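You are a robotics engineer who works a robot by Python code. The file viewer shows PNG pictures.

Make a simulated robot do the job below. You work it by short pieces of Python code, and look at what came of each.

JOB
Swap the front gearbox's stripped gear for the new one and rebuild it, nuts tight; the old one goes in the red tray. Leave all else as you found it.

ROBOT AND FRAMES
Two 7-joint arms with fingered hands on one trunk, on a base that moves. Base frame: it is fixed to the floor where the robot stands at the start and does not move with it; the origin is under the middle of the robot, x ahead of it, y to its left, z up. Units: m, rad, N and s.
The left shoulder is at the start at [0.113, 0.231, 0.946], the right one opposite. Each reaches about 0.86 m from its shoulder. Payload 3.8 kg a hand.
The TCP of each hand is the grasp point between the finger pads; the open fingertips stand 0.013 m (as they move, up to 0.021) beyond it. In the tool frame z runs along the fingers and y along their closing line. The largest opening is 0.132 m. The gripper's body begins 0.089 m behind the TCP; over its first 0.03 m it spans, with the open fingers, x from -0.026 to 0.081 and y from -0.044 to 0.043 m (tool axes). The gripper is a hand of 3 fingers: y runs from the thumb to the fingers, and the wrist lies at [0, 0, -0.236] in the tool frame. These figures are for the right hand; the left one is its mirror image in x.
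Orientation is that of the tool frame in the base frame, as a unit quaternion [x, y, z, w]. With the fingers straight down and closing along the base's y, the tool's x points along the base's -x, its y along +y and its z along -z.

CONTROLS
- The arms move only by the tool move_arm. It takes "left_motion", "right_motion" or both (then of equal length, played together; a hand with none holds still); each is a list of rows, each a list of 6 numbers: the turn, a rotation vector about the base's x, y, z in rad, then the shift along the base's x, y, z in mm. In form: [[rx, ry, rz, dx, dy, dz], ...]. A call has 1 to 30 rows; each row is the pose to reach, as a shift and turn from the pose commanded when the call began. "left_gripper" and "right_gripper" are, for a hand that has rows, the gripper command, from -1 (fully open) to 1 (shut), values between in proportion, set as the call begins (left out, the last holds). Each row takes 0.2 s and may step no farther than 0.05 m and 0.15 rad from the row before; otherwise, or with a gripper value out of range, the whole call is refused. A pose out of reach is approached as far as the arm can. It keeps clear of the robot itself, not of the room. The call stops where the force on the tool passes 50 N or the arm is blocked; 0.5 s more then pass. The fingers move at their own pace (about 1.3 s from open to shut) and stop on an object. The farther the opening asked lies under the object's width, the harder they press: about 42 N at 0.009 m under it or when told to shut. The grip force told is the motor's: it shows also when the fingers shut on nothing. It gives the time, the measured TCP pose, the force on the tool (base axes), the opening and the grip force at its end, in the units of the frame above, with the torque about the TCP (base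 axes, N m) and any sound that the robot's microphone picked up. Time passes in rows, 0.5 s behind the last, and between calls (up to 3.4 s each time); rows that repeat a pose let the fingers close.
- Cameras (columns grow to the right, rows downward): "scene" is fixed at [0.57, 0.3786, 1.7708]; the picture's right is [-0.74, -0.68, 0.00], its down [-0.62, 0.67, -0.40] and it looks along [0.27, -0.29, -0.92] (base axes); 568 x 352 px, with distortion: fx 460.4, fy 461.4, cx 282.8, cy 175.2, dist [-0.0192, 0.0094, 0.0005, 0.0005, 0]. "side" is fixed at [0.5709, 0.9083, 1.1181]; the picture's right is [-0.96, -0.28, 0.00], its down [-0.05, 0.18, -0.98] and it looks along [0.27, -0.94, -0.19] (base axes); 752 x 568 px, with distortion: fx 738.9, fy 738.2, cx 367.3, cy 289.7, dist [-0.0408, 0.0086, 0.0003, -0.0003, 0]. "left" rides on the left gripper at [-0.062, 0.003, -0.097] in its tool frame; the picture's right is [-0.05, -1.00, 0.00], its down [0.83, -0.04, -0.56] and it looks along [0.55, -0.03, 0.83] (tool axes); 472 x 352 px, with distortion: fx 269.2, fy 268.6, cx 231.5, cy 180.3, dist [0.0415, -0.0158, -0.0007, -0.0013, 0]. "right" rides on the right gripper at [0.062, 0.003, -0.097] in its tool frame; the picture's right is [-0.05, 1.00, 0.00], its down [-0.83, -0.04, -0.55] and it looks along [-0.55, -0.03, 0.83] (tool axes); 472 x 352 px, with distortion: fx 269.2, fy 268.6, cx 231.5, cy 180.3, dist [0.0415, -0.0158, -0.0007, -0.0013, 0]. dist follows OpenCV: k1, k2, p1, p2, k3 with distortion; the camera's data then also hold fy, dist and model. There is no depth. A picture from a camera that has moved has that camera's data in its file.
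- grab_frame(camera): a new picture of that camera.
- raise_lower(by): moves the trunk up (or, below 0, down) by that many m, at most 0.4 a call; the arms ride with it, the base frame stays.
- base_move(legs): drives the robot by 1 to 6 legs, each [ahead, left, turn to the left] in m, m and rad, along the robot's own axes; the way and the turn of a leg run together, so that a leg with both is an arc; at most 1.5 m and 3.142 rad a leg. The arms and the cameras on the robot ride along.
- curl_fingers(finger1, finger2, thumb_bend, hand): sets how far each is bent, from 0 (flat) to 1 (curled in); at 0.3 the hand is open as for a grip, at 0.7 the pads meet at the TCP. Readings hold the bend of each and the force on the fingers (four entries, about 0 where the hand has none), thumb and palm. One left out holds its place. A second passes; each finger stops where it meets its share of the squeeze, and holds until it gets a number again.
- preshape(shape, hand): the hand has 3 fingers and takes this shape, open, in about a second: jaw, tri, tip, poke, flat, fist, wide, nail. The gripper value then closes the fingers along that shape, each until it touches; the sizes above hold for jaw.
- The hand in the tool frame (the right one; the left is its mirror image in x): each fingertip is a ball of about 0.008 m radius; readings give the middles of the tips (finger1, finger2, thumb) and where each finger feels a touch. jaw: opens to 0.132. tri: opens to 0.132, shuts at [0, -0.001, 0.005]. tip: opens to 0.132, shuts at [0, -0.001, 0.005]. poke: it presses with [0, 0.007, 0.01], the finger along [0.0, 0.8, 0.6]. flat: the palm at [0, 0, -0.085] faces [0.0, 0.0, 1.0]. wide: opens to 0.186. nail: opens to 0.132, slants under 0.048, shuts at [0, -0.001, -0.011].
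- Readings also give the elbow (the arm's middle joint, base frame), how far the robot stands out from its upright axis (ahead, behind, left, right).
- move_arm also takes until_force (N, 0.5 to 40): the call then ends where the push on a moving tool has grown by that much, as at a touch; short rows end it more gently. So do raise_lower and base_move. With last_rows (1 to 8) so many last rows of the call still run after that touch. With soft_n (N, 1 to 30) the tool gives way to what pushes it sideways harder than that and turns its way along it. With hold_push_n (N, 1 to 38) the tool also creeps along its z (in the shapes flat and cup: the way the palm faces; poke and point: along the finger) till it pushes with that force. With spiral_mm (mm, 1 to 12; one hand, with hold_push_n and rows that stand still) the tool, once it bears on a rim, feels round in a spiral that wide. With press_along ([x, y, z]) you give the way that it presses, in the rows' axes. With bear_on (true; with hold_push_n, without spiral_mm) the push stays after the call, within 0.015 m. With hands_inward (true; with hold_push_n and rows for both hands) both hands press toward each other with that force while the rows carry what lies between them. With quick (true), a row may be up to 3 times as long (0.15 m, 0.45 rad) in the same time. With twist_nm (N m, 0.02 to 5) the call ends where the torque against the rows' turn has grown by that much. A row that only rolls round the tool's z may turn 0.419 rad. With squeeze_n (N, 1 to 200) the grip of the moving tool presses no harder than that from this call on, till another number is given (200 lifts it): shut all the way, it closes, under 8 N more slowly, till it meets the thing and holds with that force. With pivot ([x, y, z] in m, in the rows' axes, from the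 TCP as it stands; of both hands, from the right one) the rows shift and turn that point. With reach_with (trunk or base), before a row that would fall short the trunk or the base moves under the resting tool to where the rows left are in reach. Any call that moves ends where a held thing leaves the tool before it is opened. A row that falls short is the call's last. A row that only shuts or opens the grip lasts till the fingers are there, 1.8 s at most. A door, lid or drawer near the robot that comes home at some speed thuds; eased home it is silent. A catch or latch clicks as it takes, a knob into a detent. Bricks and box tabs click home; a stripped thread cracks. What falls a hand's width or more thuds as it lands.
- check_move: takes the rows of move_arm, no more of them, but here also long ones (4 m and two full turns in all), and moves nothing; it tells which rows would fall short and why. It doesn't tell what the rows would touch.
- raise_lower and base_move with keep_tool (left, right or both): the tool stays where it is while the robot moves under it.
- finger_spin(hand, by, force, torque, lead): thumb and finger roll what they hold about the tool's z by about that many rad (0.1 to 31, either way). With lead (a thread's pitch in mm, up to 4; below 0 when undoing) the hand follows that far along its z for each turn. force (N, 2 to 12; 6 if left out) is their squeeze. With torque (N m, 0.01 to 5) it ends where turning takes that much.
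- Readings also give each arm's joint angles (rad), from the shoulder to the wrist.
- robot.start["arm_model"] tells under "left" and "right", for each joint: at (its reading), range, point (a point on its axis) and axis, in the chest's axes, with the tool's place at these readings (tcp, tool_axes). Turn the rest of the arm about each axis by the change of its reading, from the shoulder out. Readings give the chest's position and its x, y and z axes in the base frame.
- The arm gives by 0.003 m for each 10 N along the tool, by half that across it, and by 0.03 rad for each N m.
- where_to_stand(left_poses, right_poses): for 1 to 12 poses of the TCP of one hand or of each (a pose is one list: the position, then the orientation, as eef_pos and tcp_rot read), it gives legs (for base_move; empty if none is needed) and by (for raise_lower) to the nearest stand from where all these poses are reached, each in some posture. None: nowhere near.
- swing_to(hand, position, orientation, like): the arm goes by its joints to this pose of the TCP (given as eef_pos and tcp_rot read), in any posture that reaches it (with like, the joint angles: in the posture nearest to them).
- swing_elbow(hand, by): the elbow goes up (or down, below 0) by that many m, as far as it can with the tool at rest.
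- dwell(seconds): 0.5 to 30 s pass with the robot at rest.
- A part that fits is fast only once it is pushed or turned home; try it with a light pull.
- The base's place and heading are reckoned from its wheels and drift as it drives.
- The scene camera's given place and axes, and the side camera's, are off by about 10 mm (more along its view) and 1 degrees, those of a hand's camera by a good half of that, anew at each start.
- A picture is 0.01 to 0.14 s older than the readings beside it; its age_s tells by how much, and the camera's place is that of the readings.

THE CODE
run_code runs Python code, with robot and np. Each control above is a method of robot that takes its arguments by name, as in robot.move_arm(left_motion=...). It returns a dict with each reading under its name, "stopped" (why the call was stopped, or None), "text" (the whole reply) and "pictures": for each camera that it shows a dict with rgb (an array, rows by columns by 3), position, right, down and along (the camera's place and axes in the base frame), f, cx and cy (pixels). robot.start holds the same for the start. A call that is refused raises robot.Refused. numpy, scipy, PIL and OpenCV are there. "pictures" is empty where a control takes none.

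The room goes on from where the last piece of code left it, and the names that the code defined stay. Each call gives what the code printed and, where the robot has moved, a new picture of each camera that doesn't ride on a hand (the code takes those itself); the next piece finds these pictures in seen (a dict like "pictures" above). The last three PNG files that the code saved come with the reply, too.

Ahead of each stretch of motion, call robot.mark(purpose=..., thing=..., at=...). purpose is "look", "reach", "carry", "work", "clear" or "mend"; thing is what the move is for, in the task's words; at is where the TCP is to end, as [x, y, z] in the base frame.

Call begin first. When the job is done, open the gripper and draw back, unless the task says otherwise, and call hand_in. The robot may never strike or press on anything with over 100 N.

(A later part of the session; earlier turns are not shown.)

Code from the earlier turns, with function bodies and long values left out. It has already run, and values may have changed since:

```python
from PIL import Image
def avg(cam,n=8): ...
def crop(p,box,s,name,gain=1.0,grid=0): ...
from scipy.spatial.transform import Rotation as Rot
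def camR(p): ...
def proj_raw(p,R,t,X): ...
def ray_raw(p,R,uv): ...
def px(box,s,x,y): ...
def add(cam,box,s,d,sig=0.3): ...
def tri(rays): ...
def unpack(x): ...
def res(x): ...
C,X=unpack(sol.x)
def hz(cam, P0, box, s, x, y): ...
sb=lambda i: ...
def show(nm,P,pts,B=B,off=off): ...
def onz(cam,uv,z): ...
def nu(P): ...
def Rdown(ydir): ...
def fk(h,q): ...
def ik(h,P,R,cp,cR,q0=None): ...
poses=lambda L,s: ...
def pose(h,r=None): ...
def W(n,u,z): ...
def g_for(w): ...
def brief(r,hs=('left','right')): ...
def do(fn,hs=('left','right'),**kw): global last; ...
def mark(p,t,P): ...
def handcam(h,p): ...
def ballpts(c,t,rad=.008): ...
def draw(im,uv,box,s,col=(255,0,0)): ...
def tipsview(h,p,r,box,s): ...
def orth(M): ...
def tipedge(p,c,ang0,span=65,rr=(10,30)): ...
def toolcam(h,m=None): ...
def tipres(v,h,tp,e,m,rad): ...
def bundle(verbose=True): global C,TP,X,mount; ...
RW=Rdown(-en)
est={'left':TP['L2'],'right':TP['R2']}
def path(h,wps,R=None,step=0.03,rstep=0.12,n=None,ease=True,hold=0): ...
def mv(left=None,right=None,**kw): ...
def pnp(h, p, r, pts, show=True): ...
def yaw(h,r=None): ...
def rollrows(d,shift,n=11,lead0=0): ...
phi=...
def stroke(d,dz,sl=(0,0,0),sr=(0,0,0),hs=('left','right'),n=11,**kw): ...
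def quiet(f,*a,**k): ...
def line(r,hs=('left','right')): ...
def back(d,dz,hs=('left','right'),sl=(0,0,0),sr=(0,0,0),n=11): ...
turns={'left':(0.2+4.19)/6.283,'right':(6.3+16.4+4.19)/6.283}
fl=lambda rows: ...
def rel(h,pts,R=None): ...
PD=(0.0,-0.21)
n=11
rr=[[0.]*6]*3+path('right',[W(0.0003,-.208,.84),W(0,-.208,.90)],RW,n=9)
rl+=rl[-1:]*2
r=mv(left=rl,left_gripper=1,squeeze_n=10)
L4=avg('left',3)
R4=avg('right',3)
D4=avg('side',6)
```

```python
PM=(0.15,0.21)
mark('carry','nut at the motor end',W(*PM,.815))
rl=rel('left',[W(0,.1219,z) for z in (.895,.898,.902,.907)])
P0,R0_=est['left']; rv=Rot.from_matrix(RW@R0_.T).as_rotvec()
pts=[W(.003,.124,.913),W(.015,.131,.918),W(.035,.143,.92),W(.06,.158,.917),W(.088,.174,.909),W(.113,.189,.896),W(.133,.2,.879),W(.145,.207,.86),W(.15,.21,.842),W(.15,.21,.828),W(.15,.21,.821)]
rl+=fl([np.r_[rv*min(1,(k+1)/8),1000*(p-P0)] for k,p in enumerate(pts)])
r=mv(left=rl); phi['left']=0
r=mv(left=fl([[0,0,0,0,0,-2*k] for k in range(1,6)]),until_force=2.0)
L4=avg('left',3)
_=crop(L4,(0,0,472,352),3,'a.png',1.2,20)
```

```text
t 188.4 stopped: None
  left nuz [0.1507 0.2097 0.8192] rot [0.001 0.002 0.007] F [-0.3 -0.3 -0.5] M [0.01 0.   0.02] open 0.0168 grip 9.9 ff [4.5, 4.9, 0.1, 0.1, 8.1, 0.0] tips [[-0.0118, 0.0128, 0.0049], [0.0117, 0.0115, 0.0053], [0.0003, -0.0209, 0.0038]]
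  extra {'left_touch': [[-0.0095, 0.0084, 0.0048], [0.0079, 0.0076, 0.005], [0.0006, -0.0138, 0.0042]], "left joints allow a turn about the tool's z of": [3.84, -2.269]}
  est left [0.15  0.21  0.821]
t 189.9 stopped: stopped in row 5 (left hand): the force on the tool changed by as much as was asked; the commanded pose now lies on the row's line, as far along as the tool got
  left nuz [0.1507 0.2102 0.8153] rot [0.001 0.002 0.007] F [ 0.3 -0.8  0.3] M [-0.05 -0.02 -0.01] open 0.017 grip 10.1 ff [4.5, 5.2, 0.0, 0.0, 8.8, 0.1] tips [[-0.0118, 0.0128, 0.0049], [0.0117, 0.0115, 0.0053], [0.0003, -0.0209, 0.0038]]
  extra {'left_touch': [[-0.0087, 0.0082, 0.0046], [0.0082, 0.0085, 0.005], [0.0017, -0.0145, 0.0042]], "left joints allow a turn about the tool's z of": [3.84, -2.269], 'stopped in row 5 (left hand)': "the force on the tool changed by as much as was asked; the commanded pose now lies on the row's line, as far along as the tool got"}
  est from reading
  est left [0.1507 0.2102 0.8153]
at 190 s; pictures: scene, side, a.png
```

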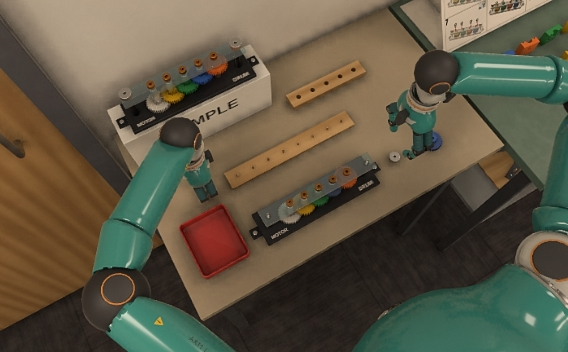

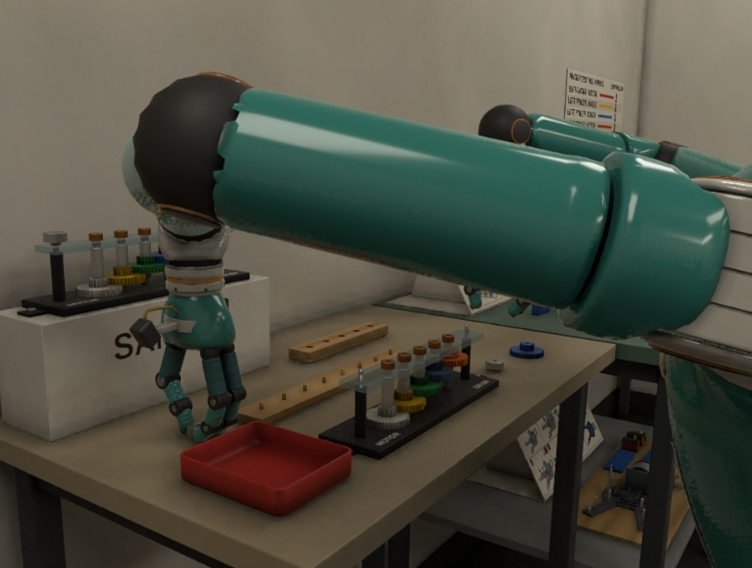

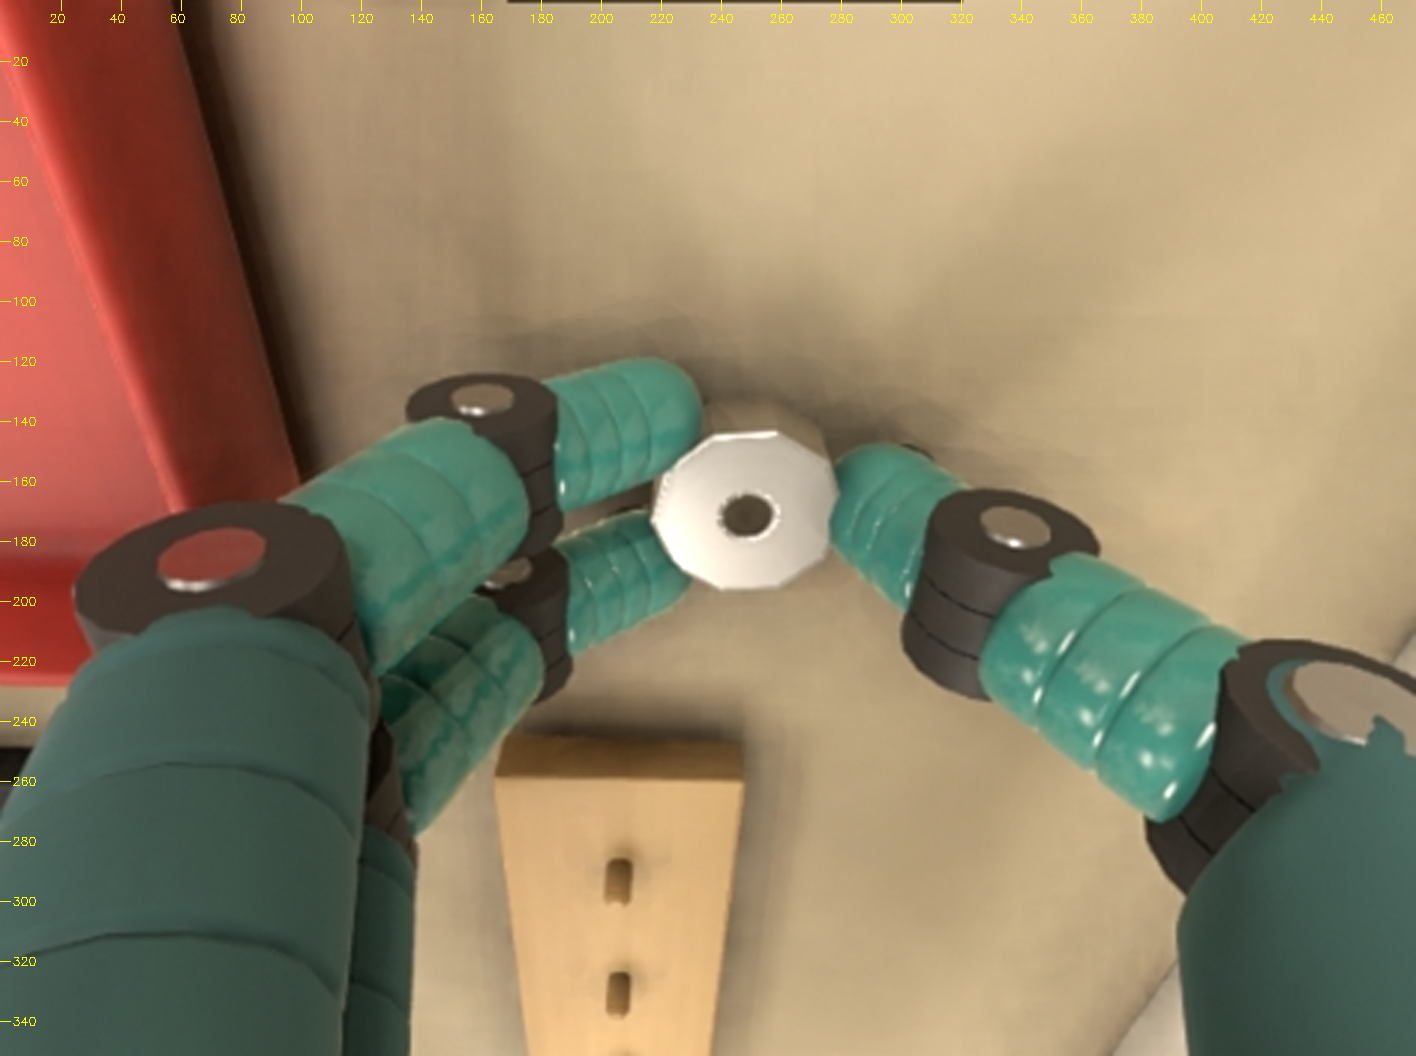

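```python
nutM_park=est['left'][0].copy()
mark('clear','nut at the motor end',W(.15,.21,.86))
rl=[[0.]*6]*2+path('left',[W(.15,.21,.85),W(.135,.19,.895),W(.08,.11,.925),W(.02,.03,.925),W(0,0,.908)],RW,step=.035)
mark('reach','clear top plate',W(0,0,.908))
r=mv(left=rl,left_gripper=g_for(.056))
L5=avg('left',6); D5=avg('side',8); R5=avg('right',6); rd5=r
crop(L5,(100,0,380,352),4,'a.png',1.2,20); _=crop(D5,(320,290,540,440),7,'b.png',1.6,10)
```

```text
t 194.0 stopped: None
  left nuz [0.0013 0.0008 0.9054] rot [-0.003  0.002 -0.   ] F [0.1 1.  0. ] M [ 0.    0.02 -0.02] open 0.0561 grip 0.1 ff [0.1, 0.0, 0.1, 0.0, 0.1, 0.0] tips [[-0.0123, 0.0361, 0.0049], [0.0121, 0.0363, 0.0049], [-0.0002, -0.037, 0.0045]]
  extra {"left joints allow a turn about the tool's z of": [4.538, -1.92]}
  est left [-0.     0.     0.908]
at 194 s; pictures: scene, side, a.png, b.png
```

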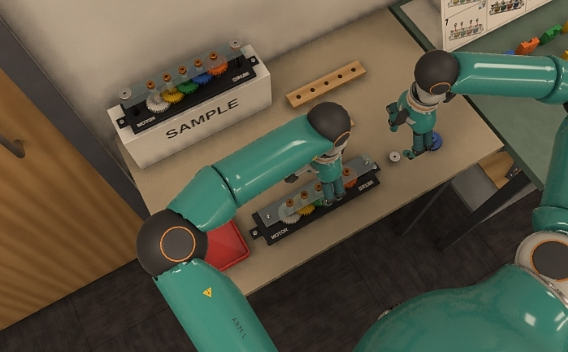

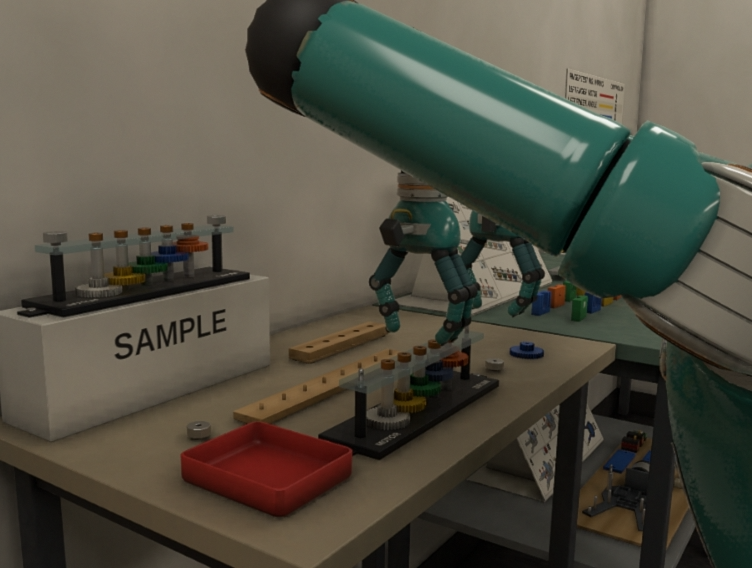

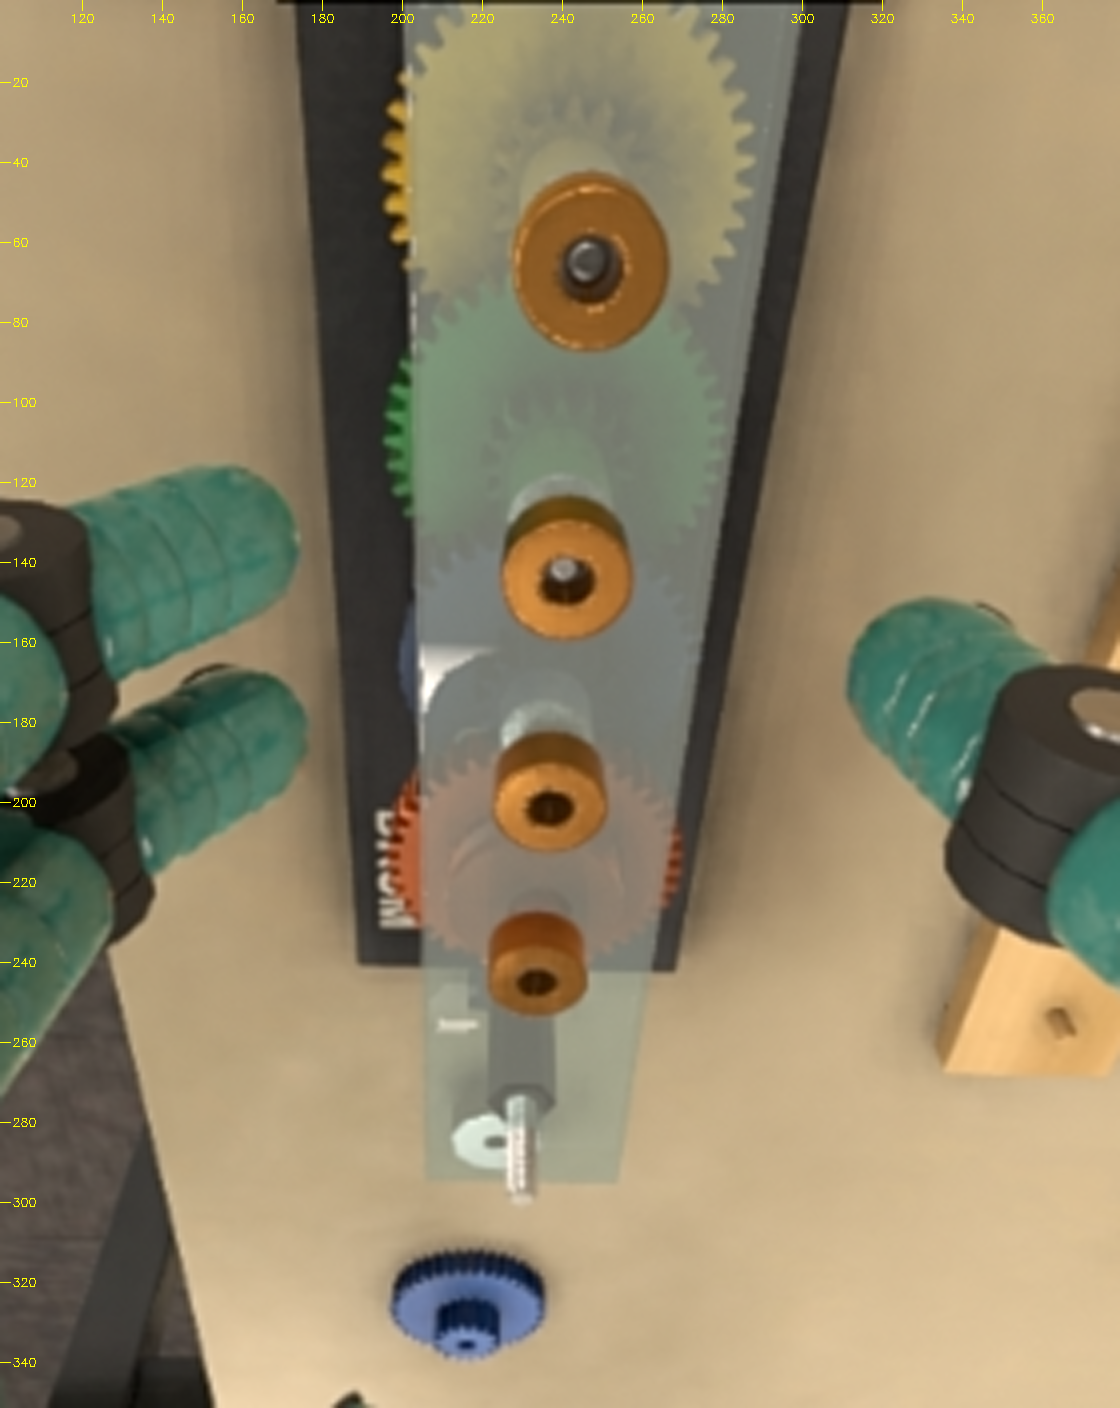

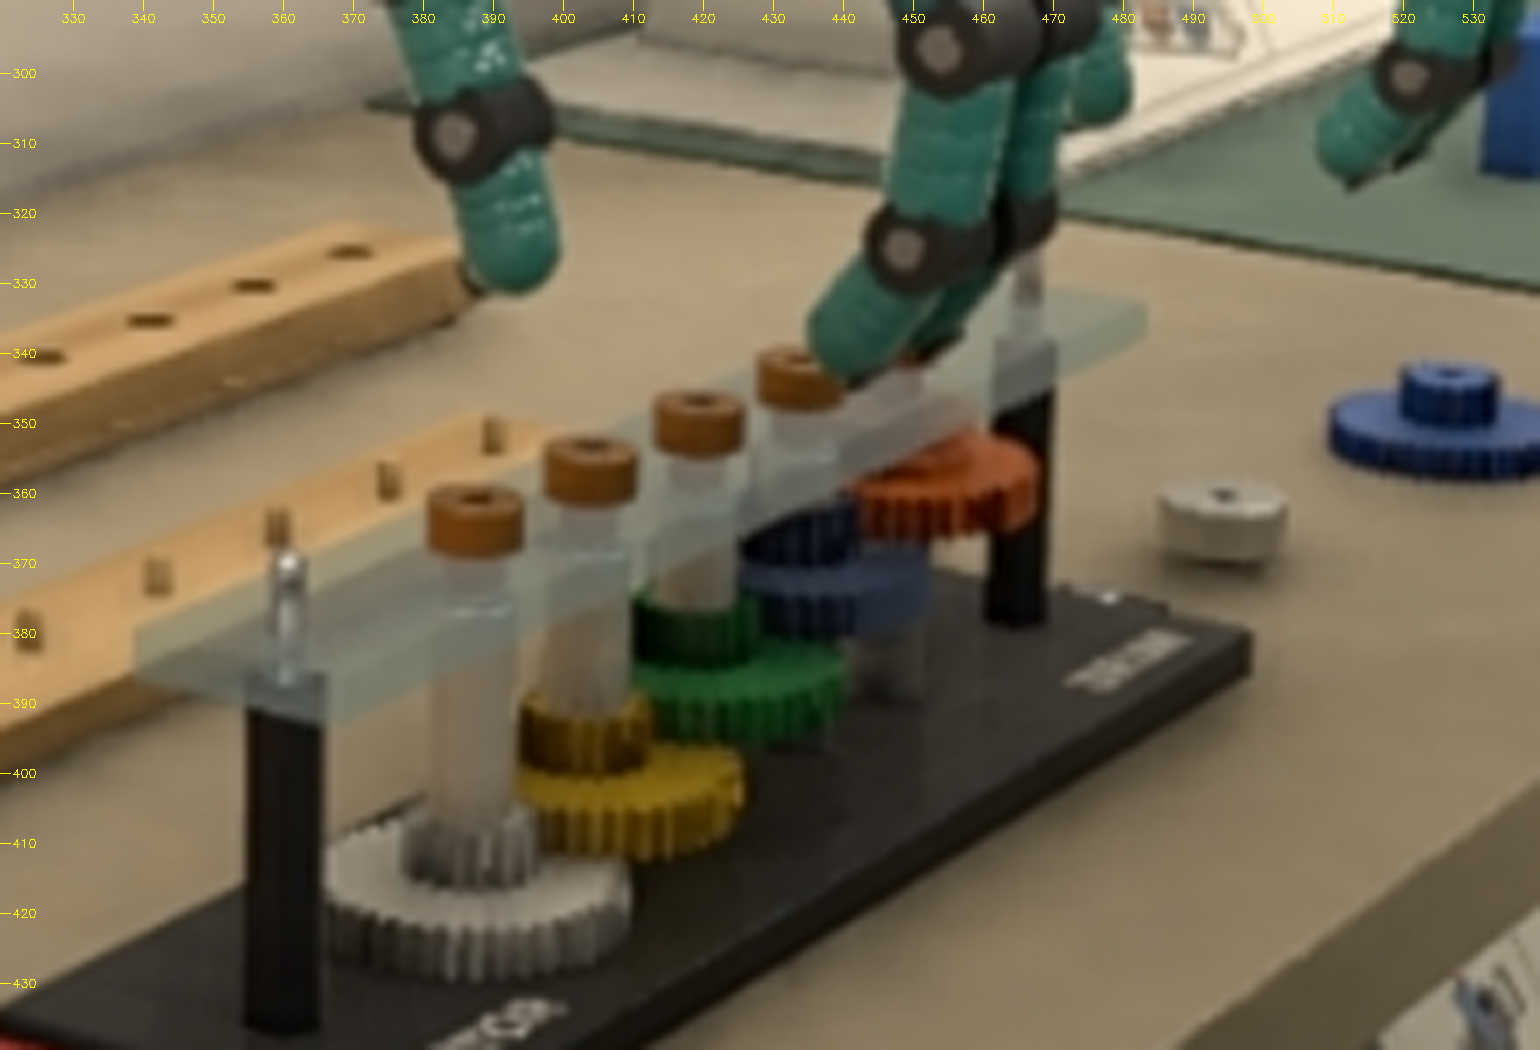

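```python
bl=((100,0),4)
est['left']=pnp('left',L5,rd5,[(X[k],px(*bl,*v)) for k,v in dict(b2=(591,268),b3=(567,581),b4=(550,807),b5=(537,982),g=(467,1345)).items()])
mark('reach','clear top plate',W(0,0,.874))
r=mv(left=path('left',[W(0,0,.8742)],RW,n=4))
L6=avg('left',6); rd6=r; D6=avg('side',8)
crop(L6,(100,0,380,352),4,'a.png',1.2,20); _=crop(D6,(320,290,540,440),7,'b.png',1.6,10)
```

```text
left pnp [-0.      0.001   0.9066] [-0.0042  0.0016 -0.0003] res px [-0.1  0.   0.1 -0.1 -0.   0.1 -0.1 -0.  -0.   0. ]
t 195.3 stopped: None
  left nuz [-0.0001 -0.0021  0.8751] rot [ 0.002 -0.001 -0.003] F [ 0.6 -0.8 -0.2] M [-0.   -0.02  0.  ] open 0.0561 grip 0.2 ff [0.0, 0.1, 0.2, 0.0, 0.0, 0.0] tips [[-0.0123, 0.0361, 0.0049], [0.0121, 0.0363, 0.0049], [-0.0002, -0.037, 0.0045]]
  extra {"left joints allow a turn about the tool's z of": [4.538, -1.92]}
  est left [0.     0.     0.8742]
at 195 s; pictures: scene, side, a.png, b.png
```

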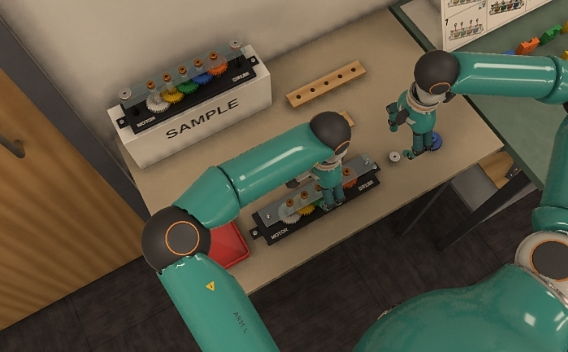

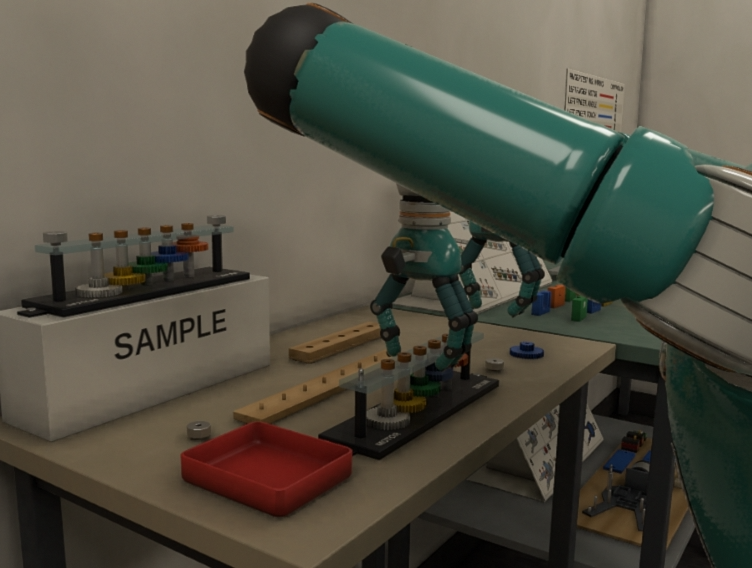

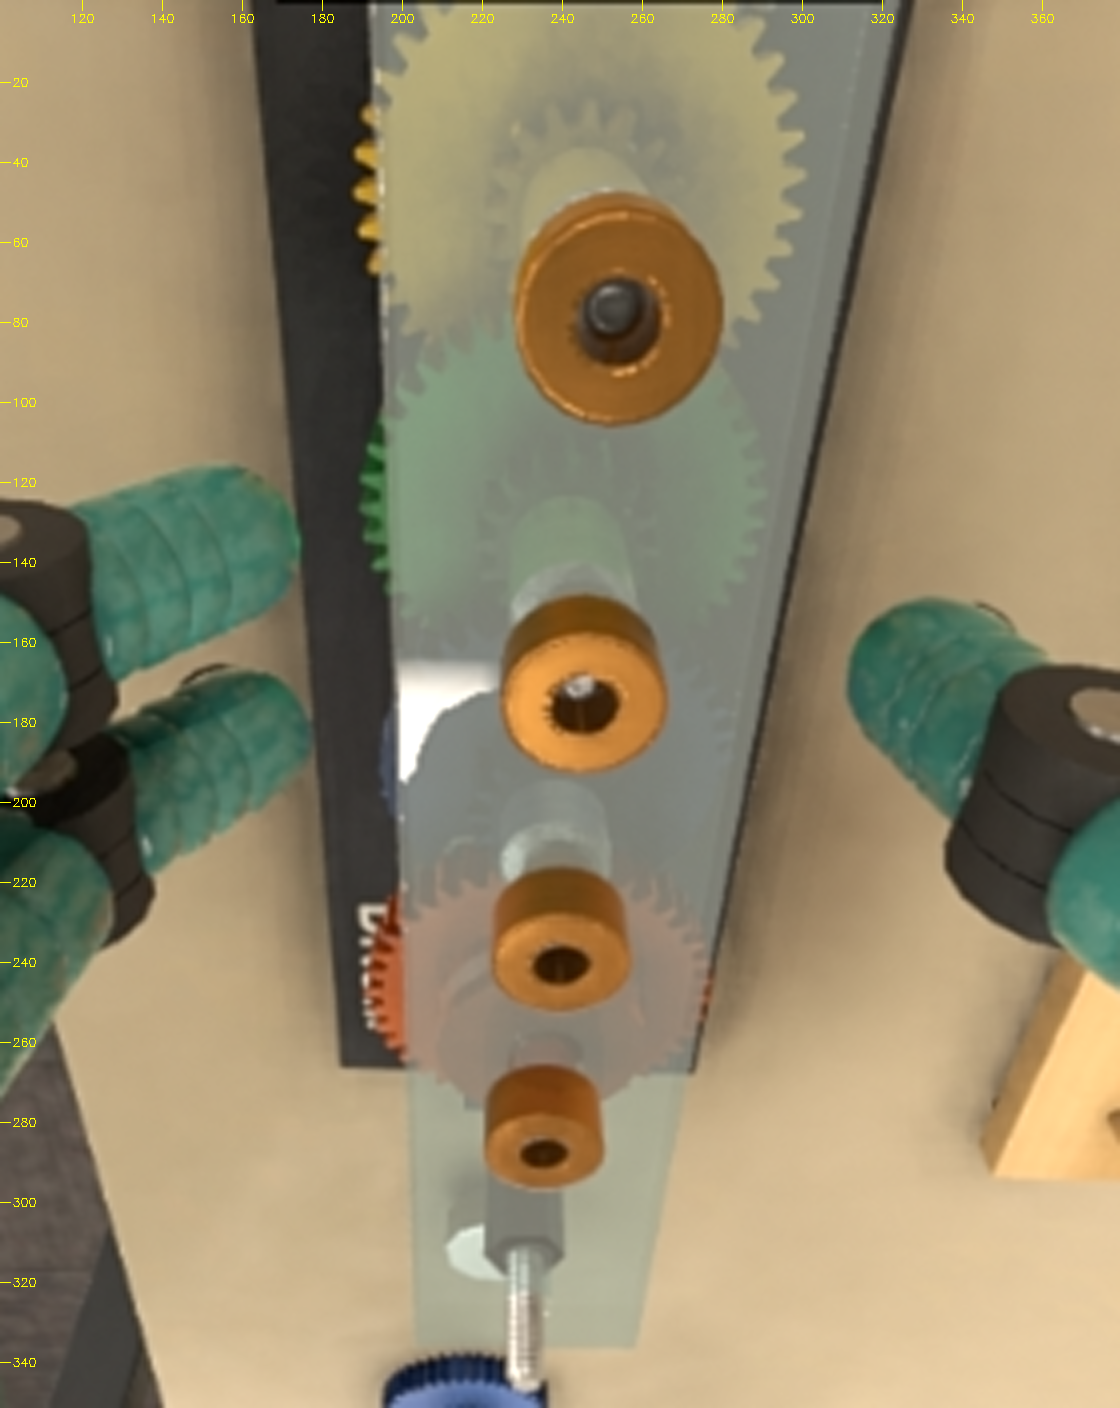

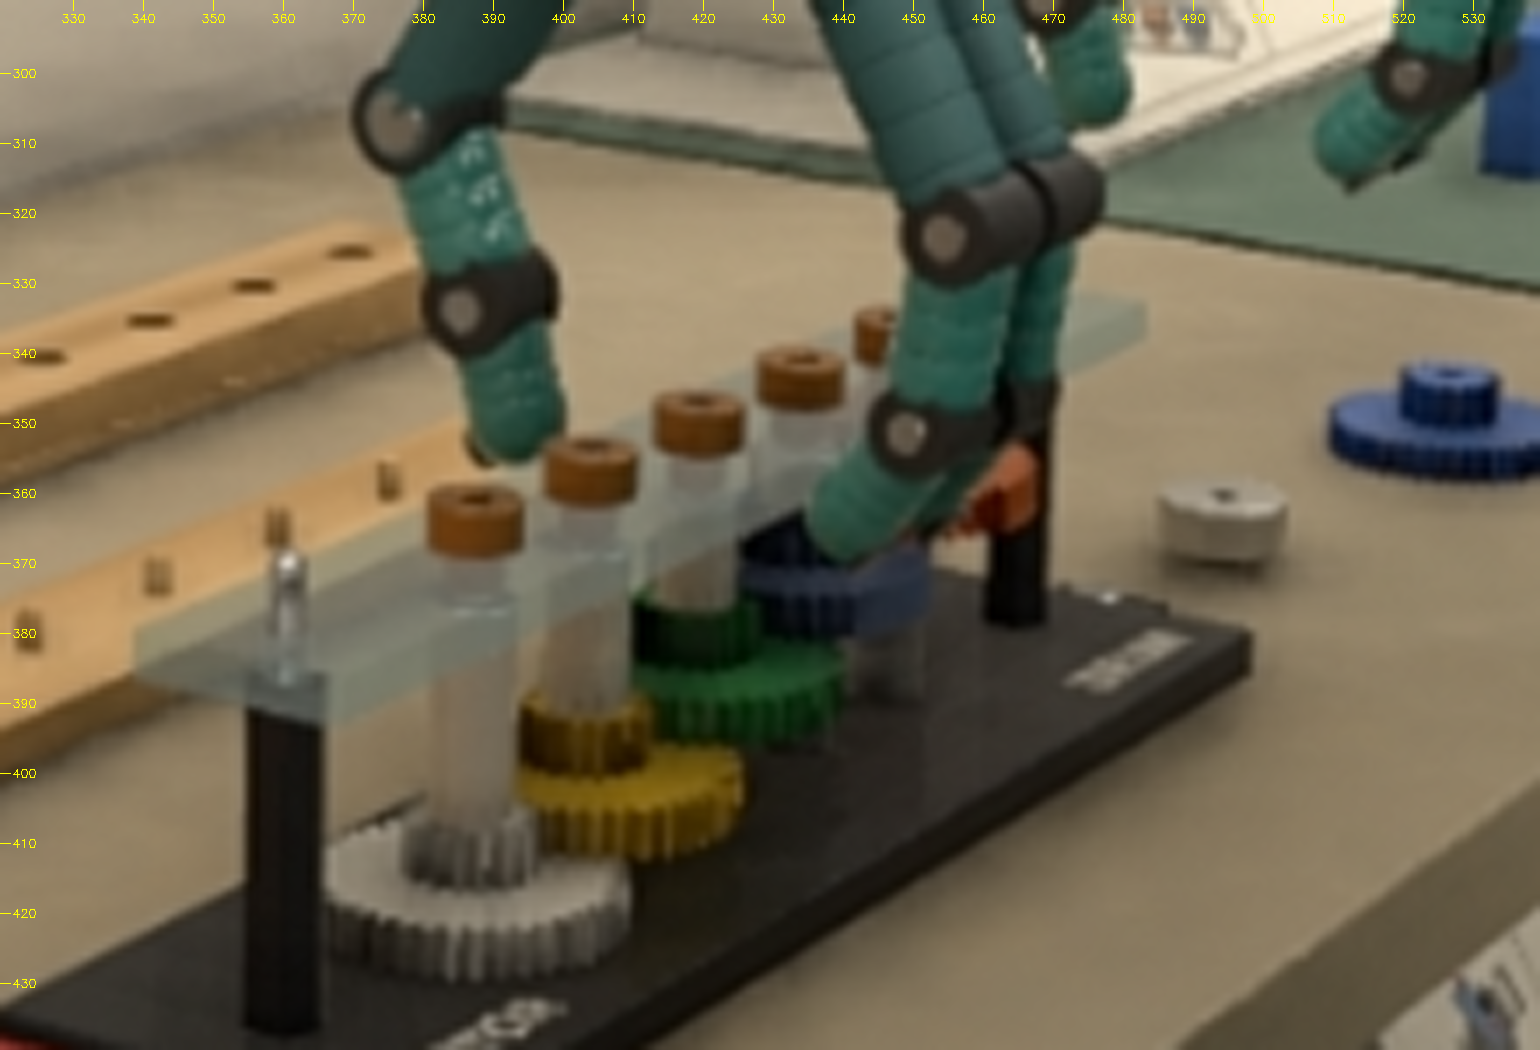

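```python
est['left']=pnp('left',L6,rd6,[(X[k],px(*bl,*v)) for k,v in dict(b2=(618,322),b3=(584,706),b4=(561,965),b5=(544,1153)).items()])
d=W(0,0,.874)-est['left'][0]; print(d*1000)
mark('reach','clear top plate',W(0,0,.874))
row=[0,0,0,0,0,float(d[2]*1000)] if abs(d[2])>.0008 else [0.]*6
r=mv(left=[row]*5,left_gripper=1,squeeze_n=22)
L7=avg('left',8); rd7=r; D7=avg('side',8); R7=avg('right',6)
crop(L7,(100,0,380,352),4,'a.png',1.2,20)
```

```text
left pnp [-0.0003 -0.0016  0.8755] [ 0.0023 -0.0022 -0.0027] res px [-0.  -0.   0.1  0.  -0.  -0.1  0.   0.1]
[ 0.7425  1.4323 -1.5137]
t 196.8 stopped: None
  left nuz [ 0.0018 -0.0023  0.8731] rot [ 0.003 -0.002 -0.   ] F [ 0.   0.3 -0.5] M [ 0.05  0.03 -0.03] open 0.0334 grip 22.0 ff [9.3, 10.1, 0.0, 0.0, 19.5, 0.1] tips [[-0.012, 0.0236, 0.005], [0.0121, 0.0233, 0.0056], [-0.0002, -0.0253, 0.0034]]
  extra {'left_mean force': [0.03, 0.4, -0.03], 'left_touch': [[-0.0118, 0.0186, 0.0053], [0.0111, 0.0192, 0.005], [0.0003, -0.0187, 0.0037]], 'right_mean force': [0.23, -0.03, 0.04], "left joints allow a turn about the tool's z of": [4.538, -1.92]}
  est left [-0.0003 -0.0016  0.874 ]
at 197 s; pictures: scene, side, a.png
```

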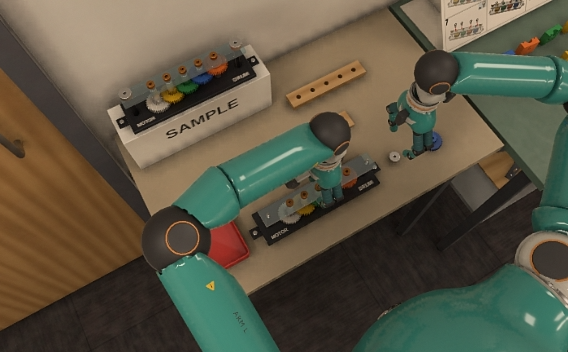

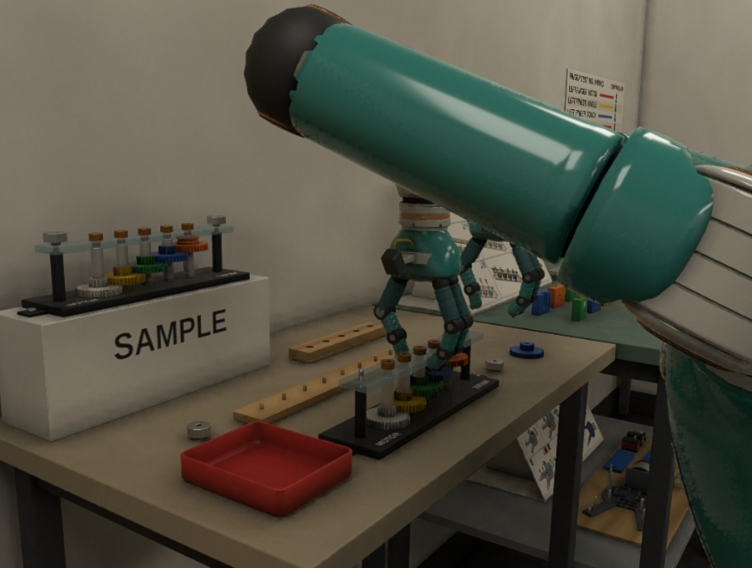

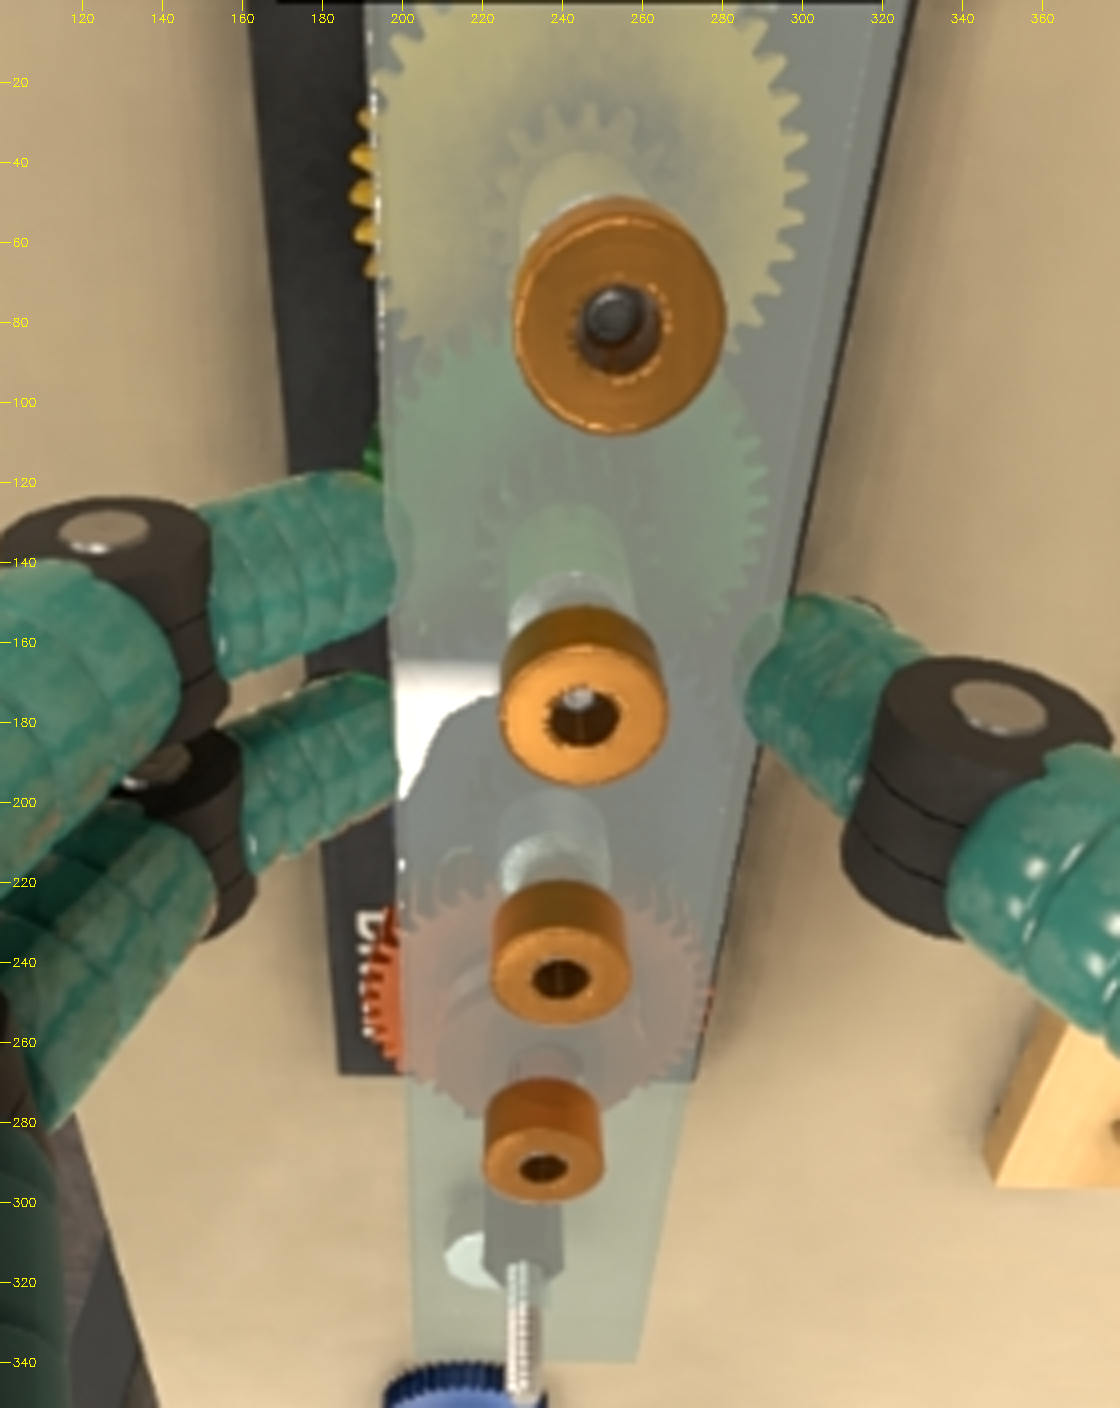

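```python
mark('carry','clear top plate',W(0,-.0016,.889))
r=mv(left=fl([[0,0,0,0,0,1.5*k] for k in range(1,11)]),until_force=7)
L8=avg('left',8); rd8=r; D8=avg('side',8)
crop(L8,(100,0,380,352),4,'a.png',1.2,20); _=crop(D8,(320,290,540,440),7,'b.png',1.6,10)
```

```text
t 199.1 stopped: None
  left nuz [-0.0003 -0.0014  0.8888] rot [ 0.003 -0.002 -0.003] F [ 0.2  0.5 -1.3] M [-0.02 -0.05  0.01] open 0.0328 grip 22.3 ff [10.2, 10.4, 0.0, 0.1, 20.8, 0.0] tips [[-0.012, 0.0236, 0.005], [0.0118, 0.0246, 0.0059], [-0.0002, -0.0253, 0.0034]]
  extra {'left_touch': [[-0.012, 0.0188, 0.0052], [0.0111, 0.0187, 0.0056], [-0.0001, -0.019, 0.0037]], "left joints allow a turn about the tool's z of": [4.538, -1.92]}
  est left [-0.0003 -0.0016  0.889 ]
at 199 s; pictures: scene, side, a.png, b.png
```

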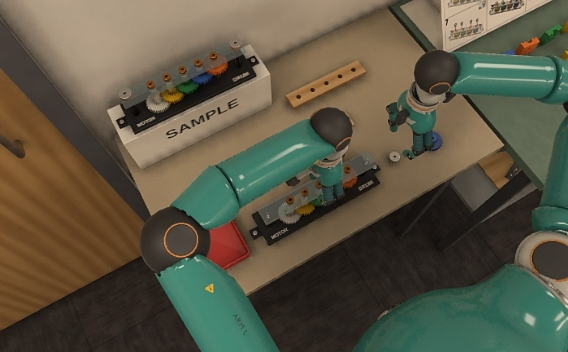

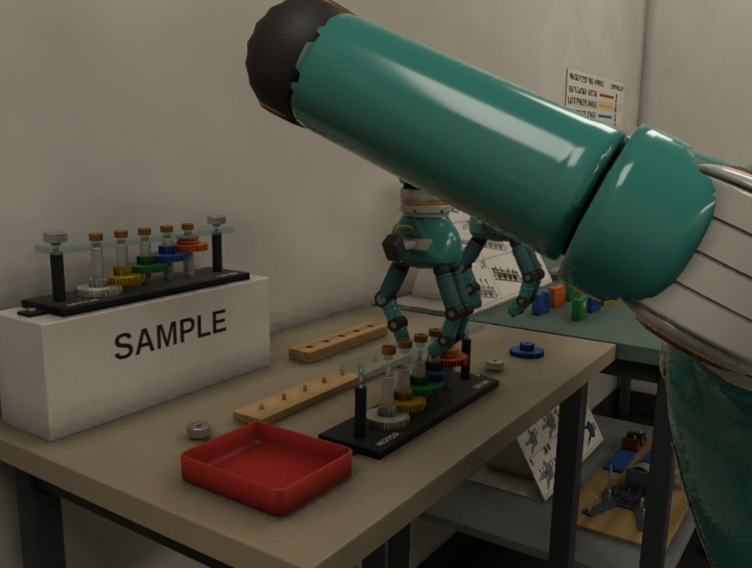

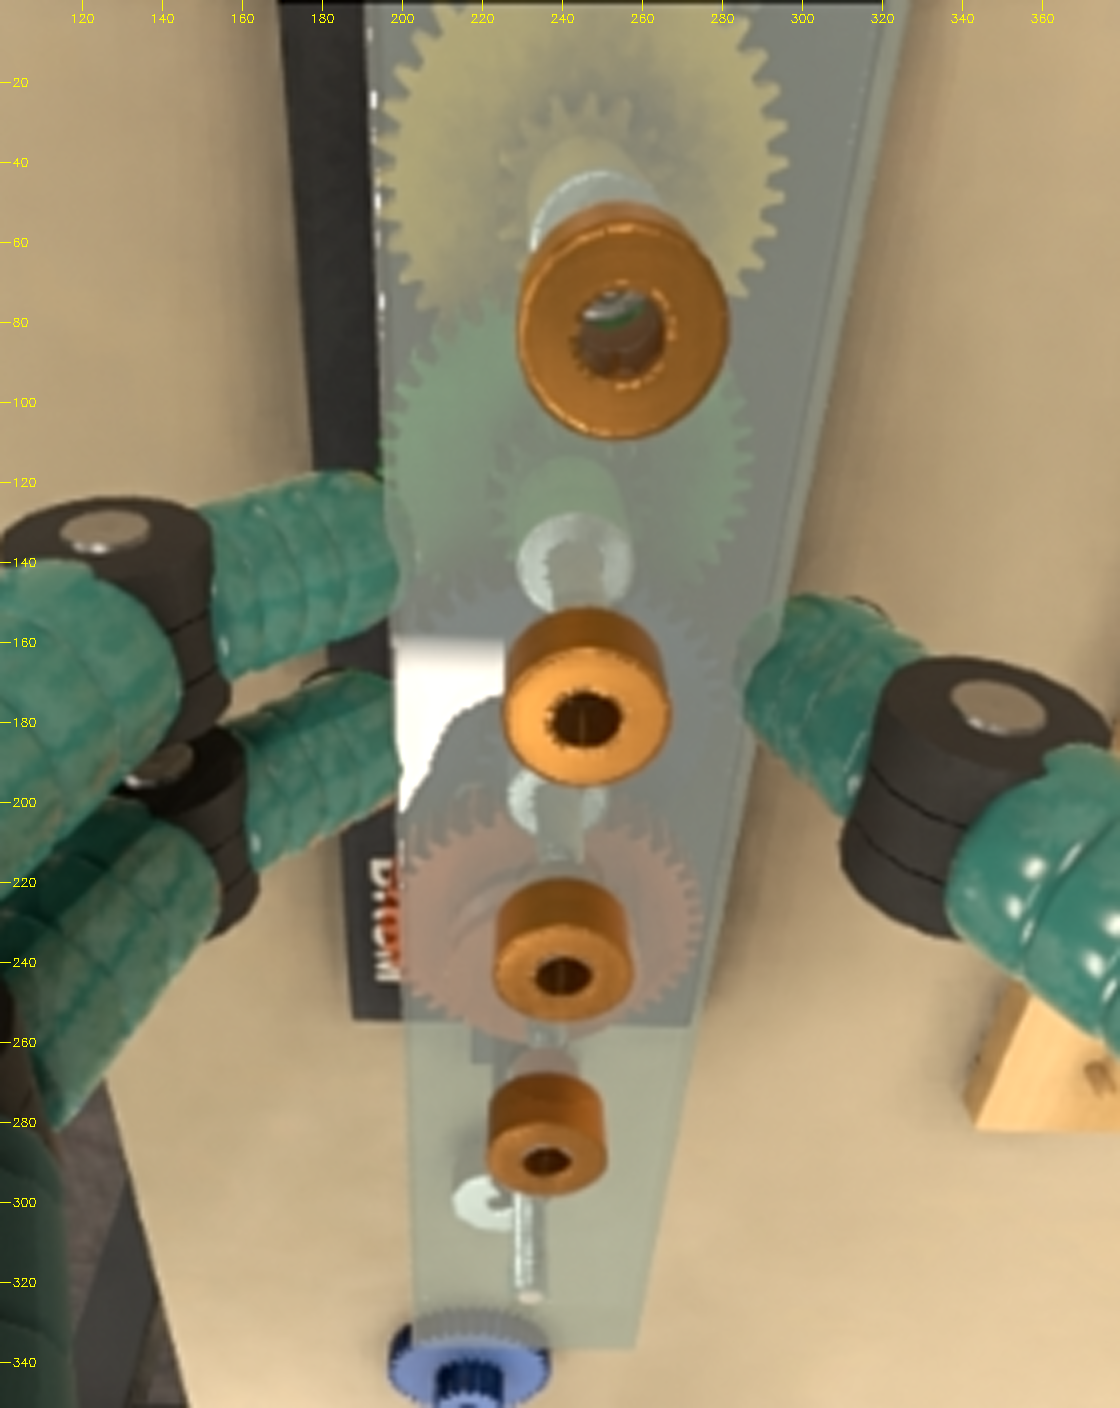

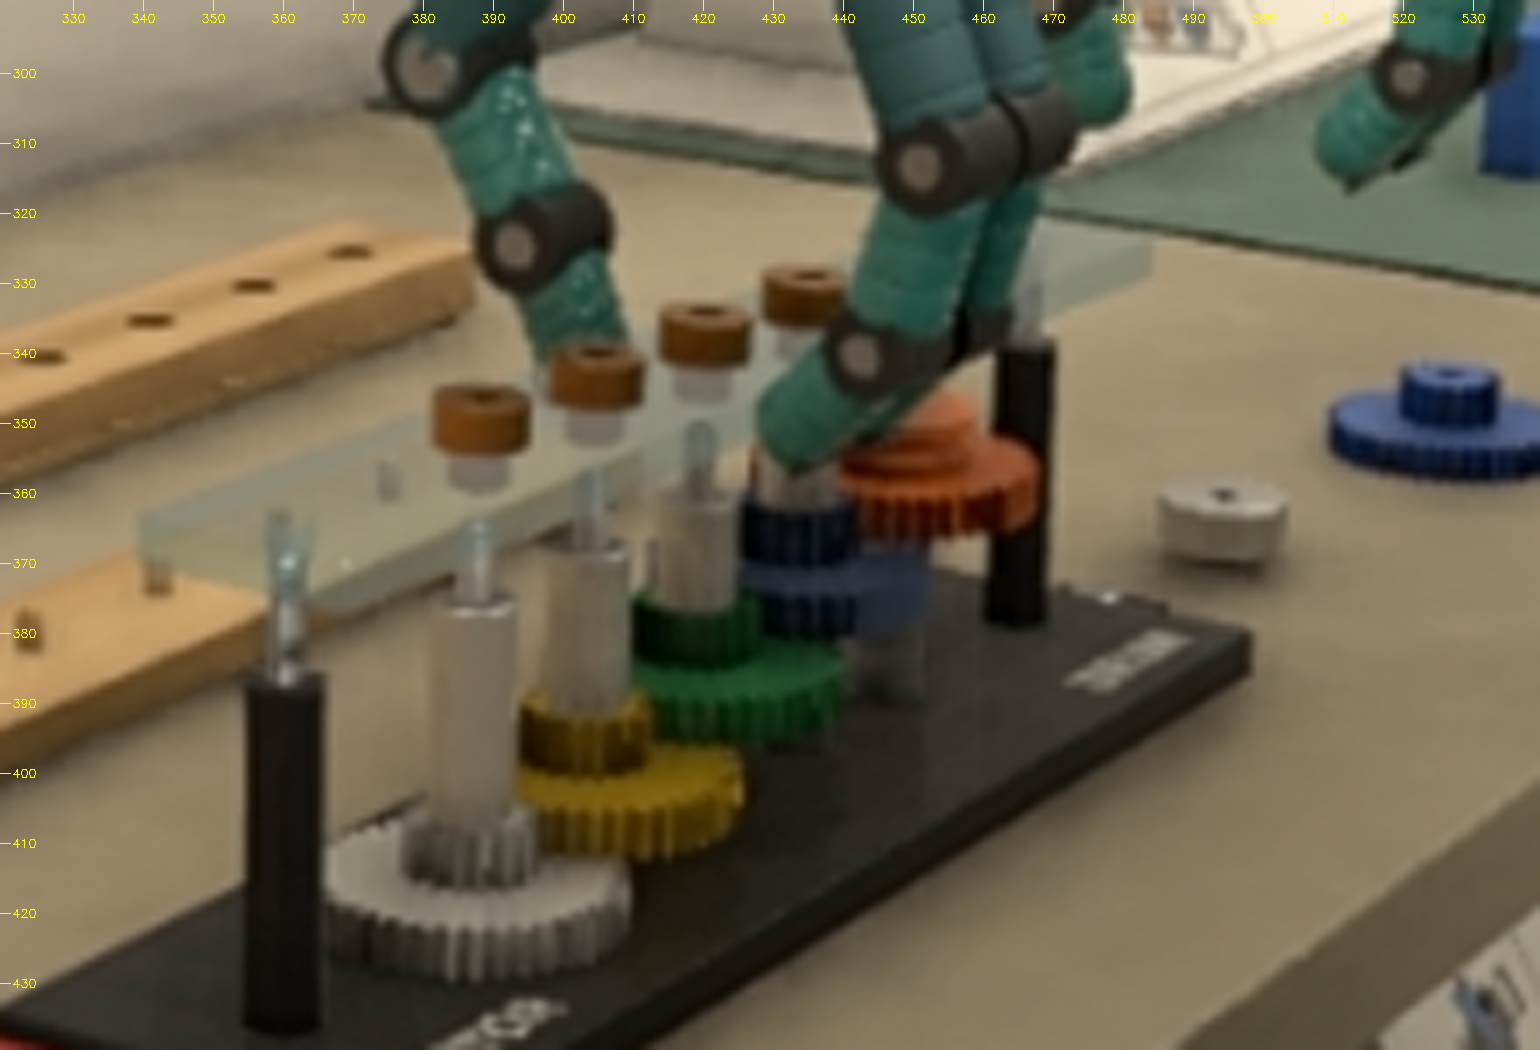

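```python
r=mv(left=fl([[0,0,0,0,0,2.0*k] for k in range(1,6)]),until_force=7)
L9=avg('left',8); rd9=r; D9=avg('side',8); R9=avg('right',6); S9=avg('scene',6)
crop(L9,(100,0,380,352),4,'a.png',1.2,20); crop(D9,(320,290,540,440),7,'b.png',1.6,10); _=crop(R9,(140,130,330,352),5,'c.png',1.4,20)
```

```text
t 200.7 stopped: None
  left nuz [0.     0.0002 0.898 ] rot [ 0.003 -0.002 -0.003] F [-0.7  0.2 -0.9] M [-0.03  0.01  0.01] open 0.0328 grip 22.6 ff [10.1, 10.6, 0.0, 0.0, 20.8, 0.0] tips [[-0.012, 0.0236, 0.005], [0.0118, 0.0246, 0.0059], [-0.0002, -0.0253, 0.0034]]
  extra {'left_touch': [[-0.0121, 0.0192, 0.005], [0.0118, 0.0188, 0.0059], [-0.0001, -0.0186, 0.0042]], "left joints allow a turn about the tool's z of": [4.538, -1.92]}
  est left [-0.0003 -0.0016  0.899 ]
at 201 s; pictures: scene, side, a.png, b.png, c.png
```

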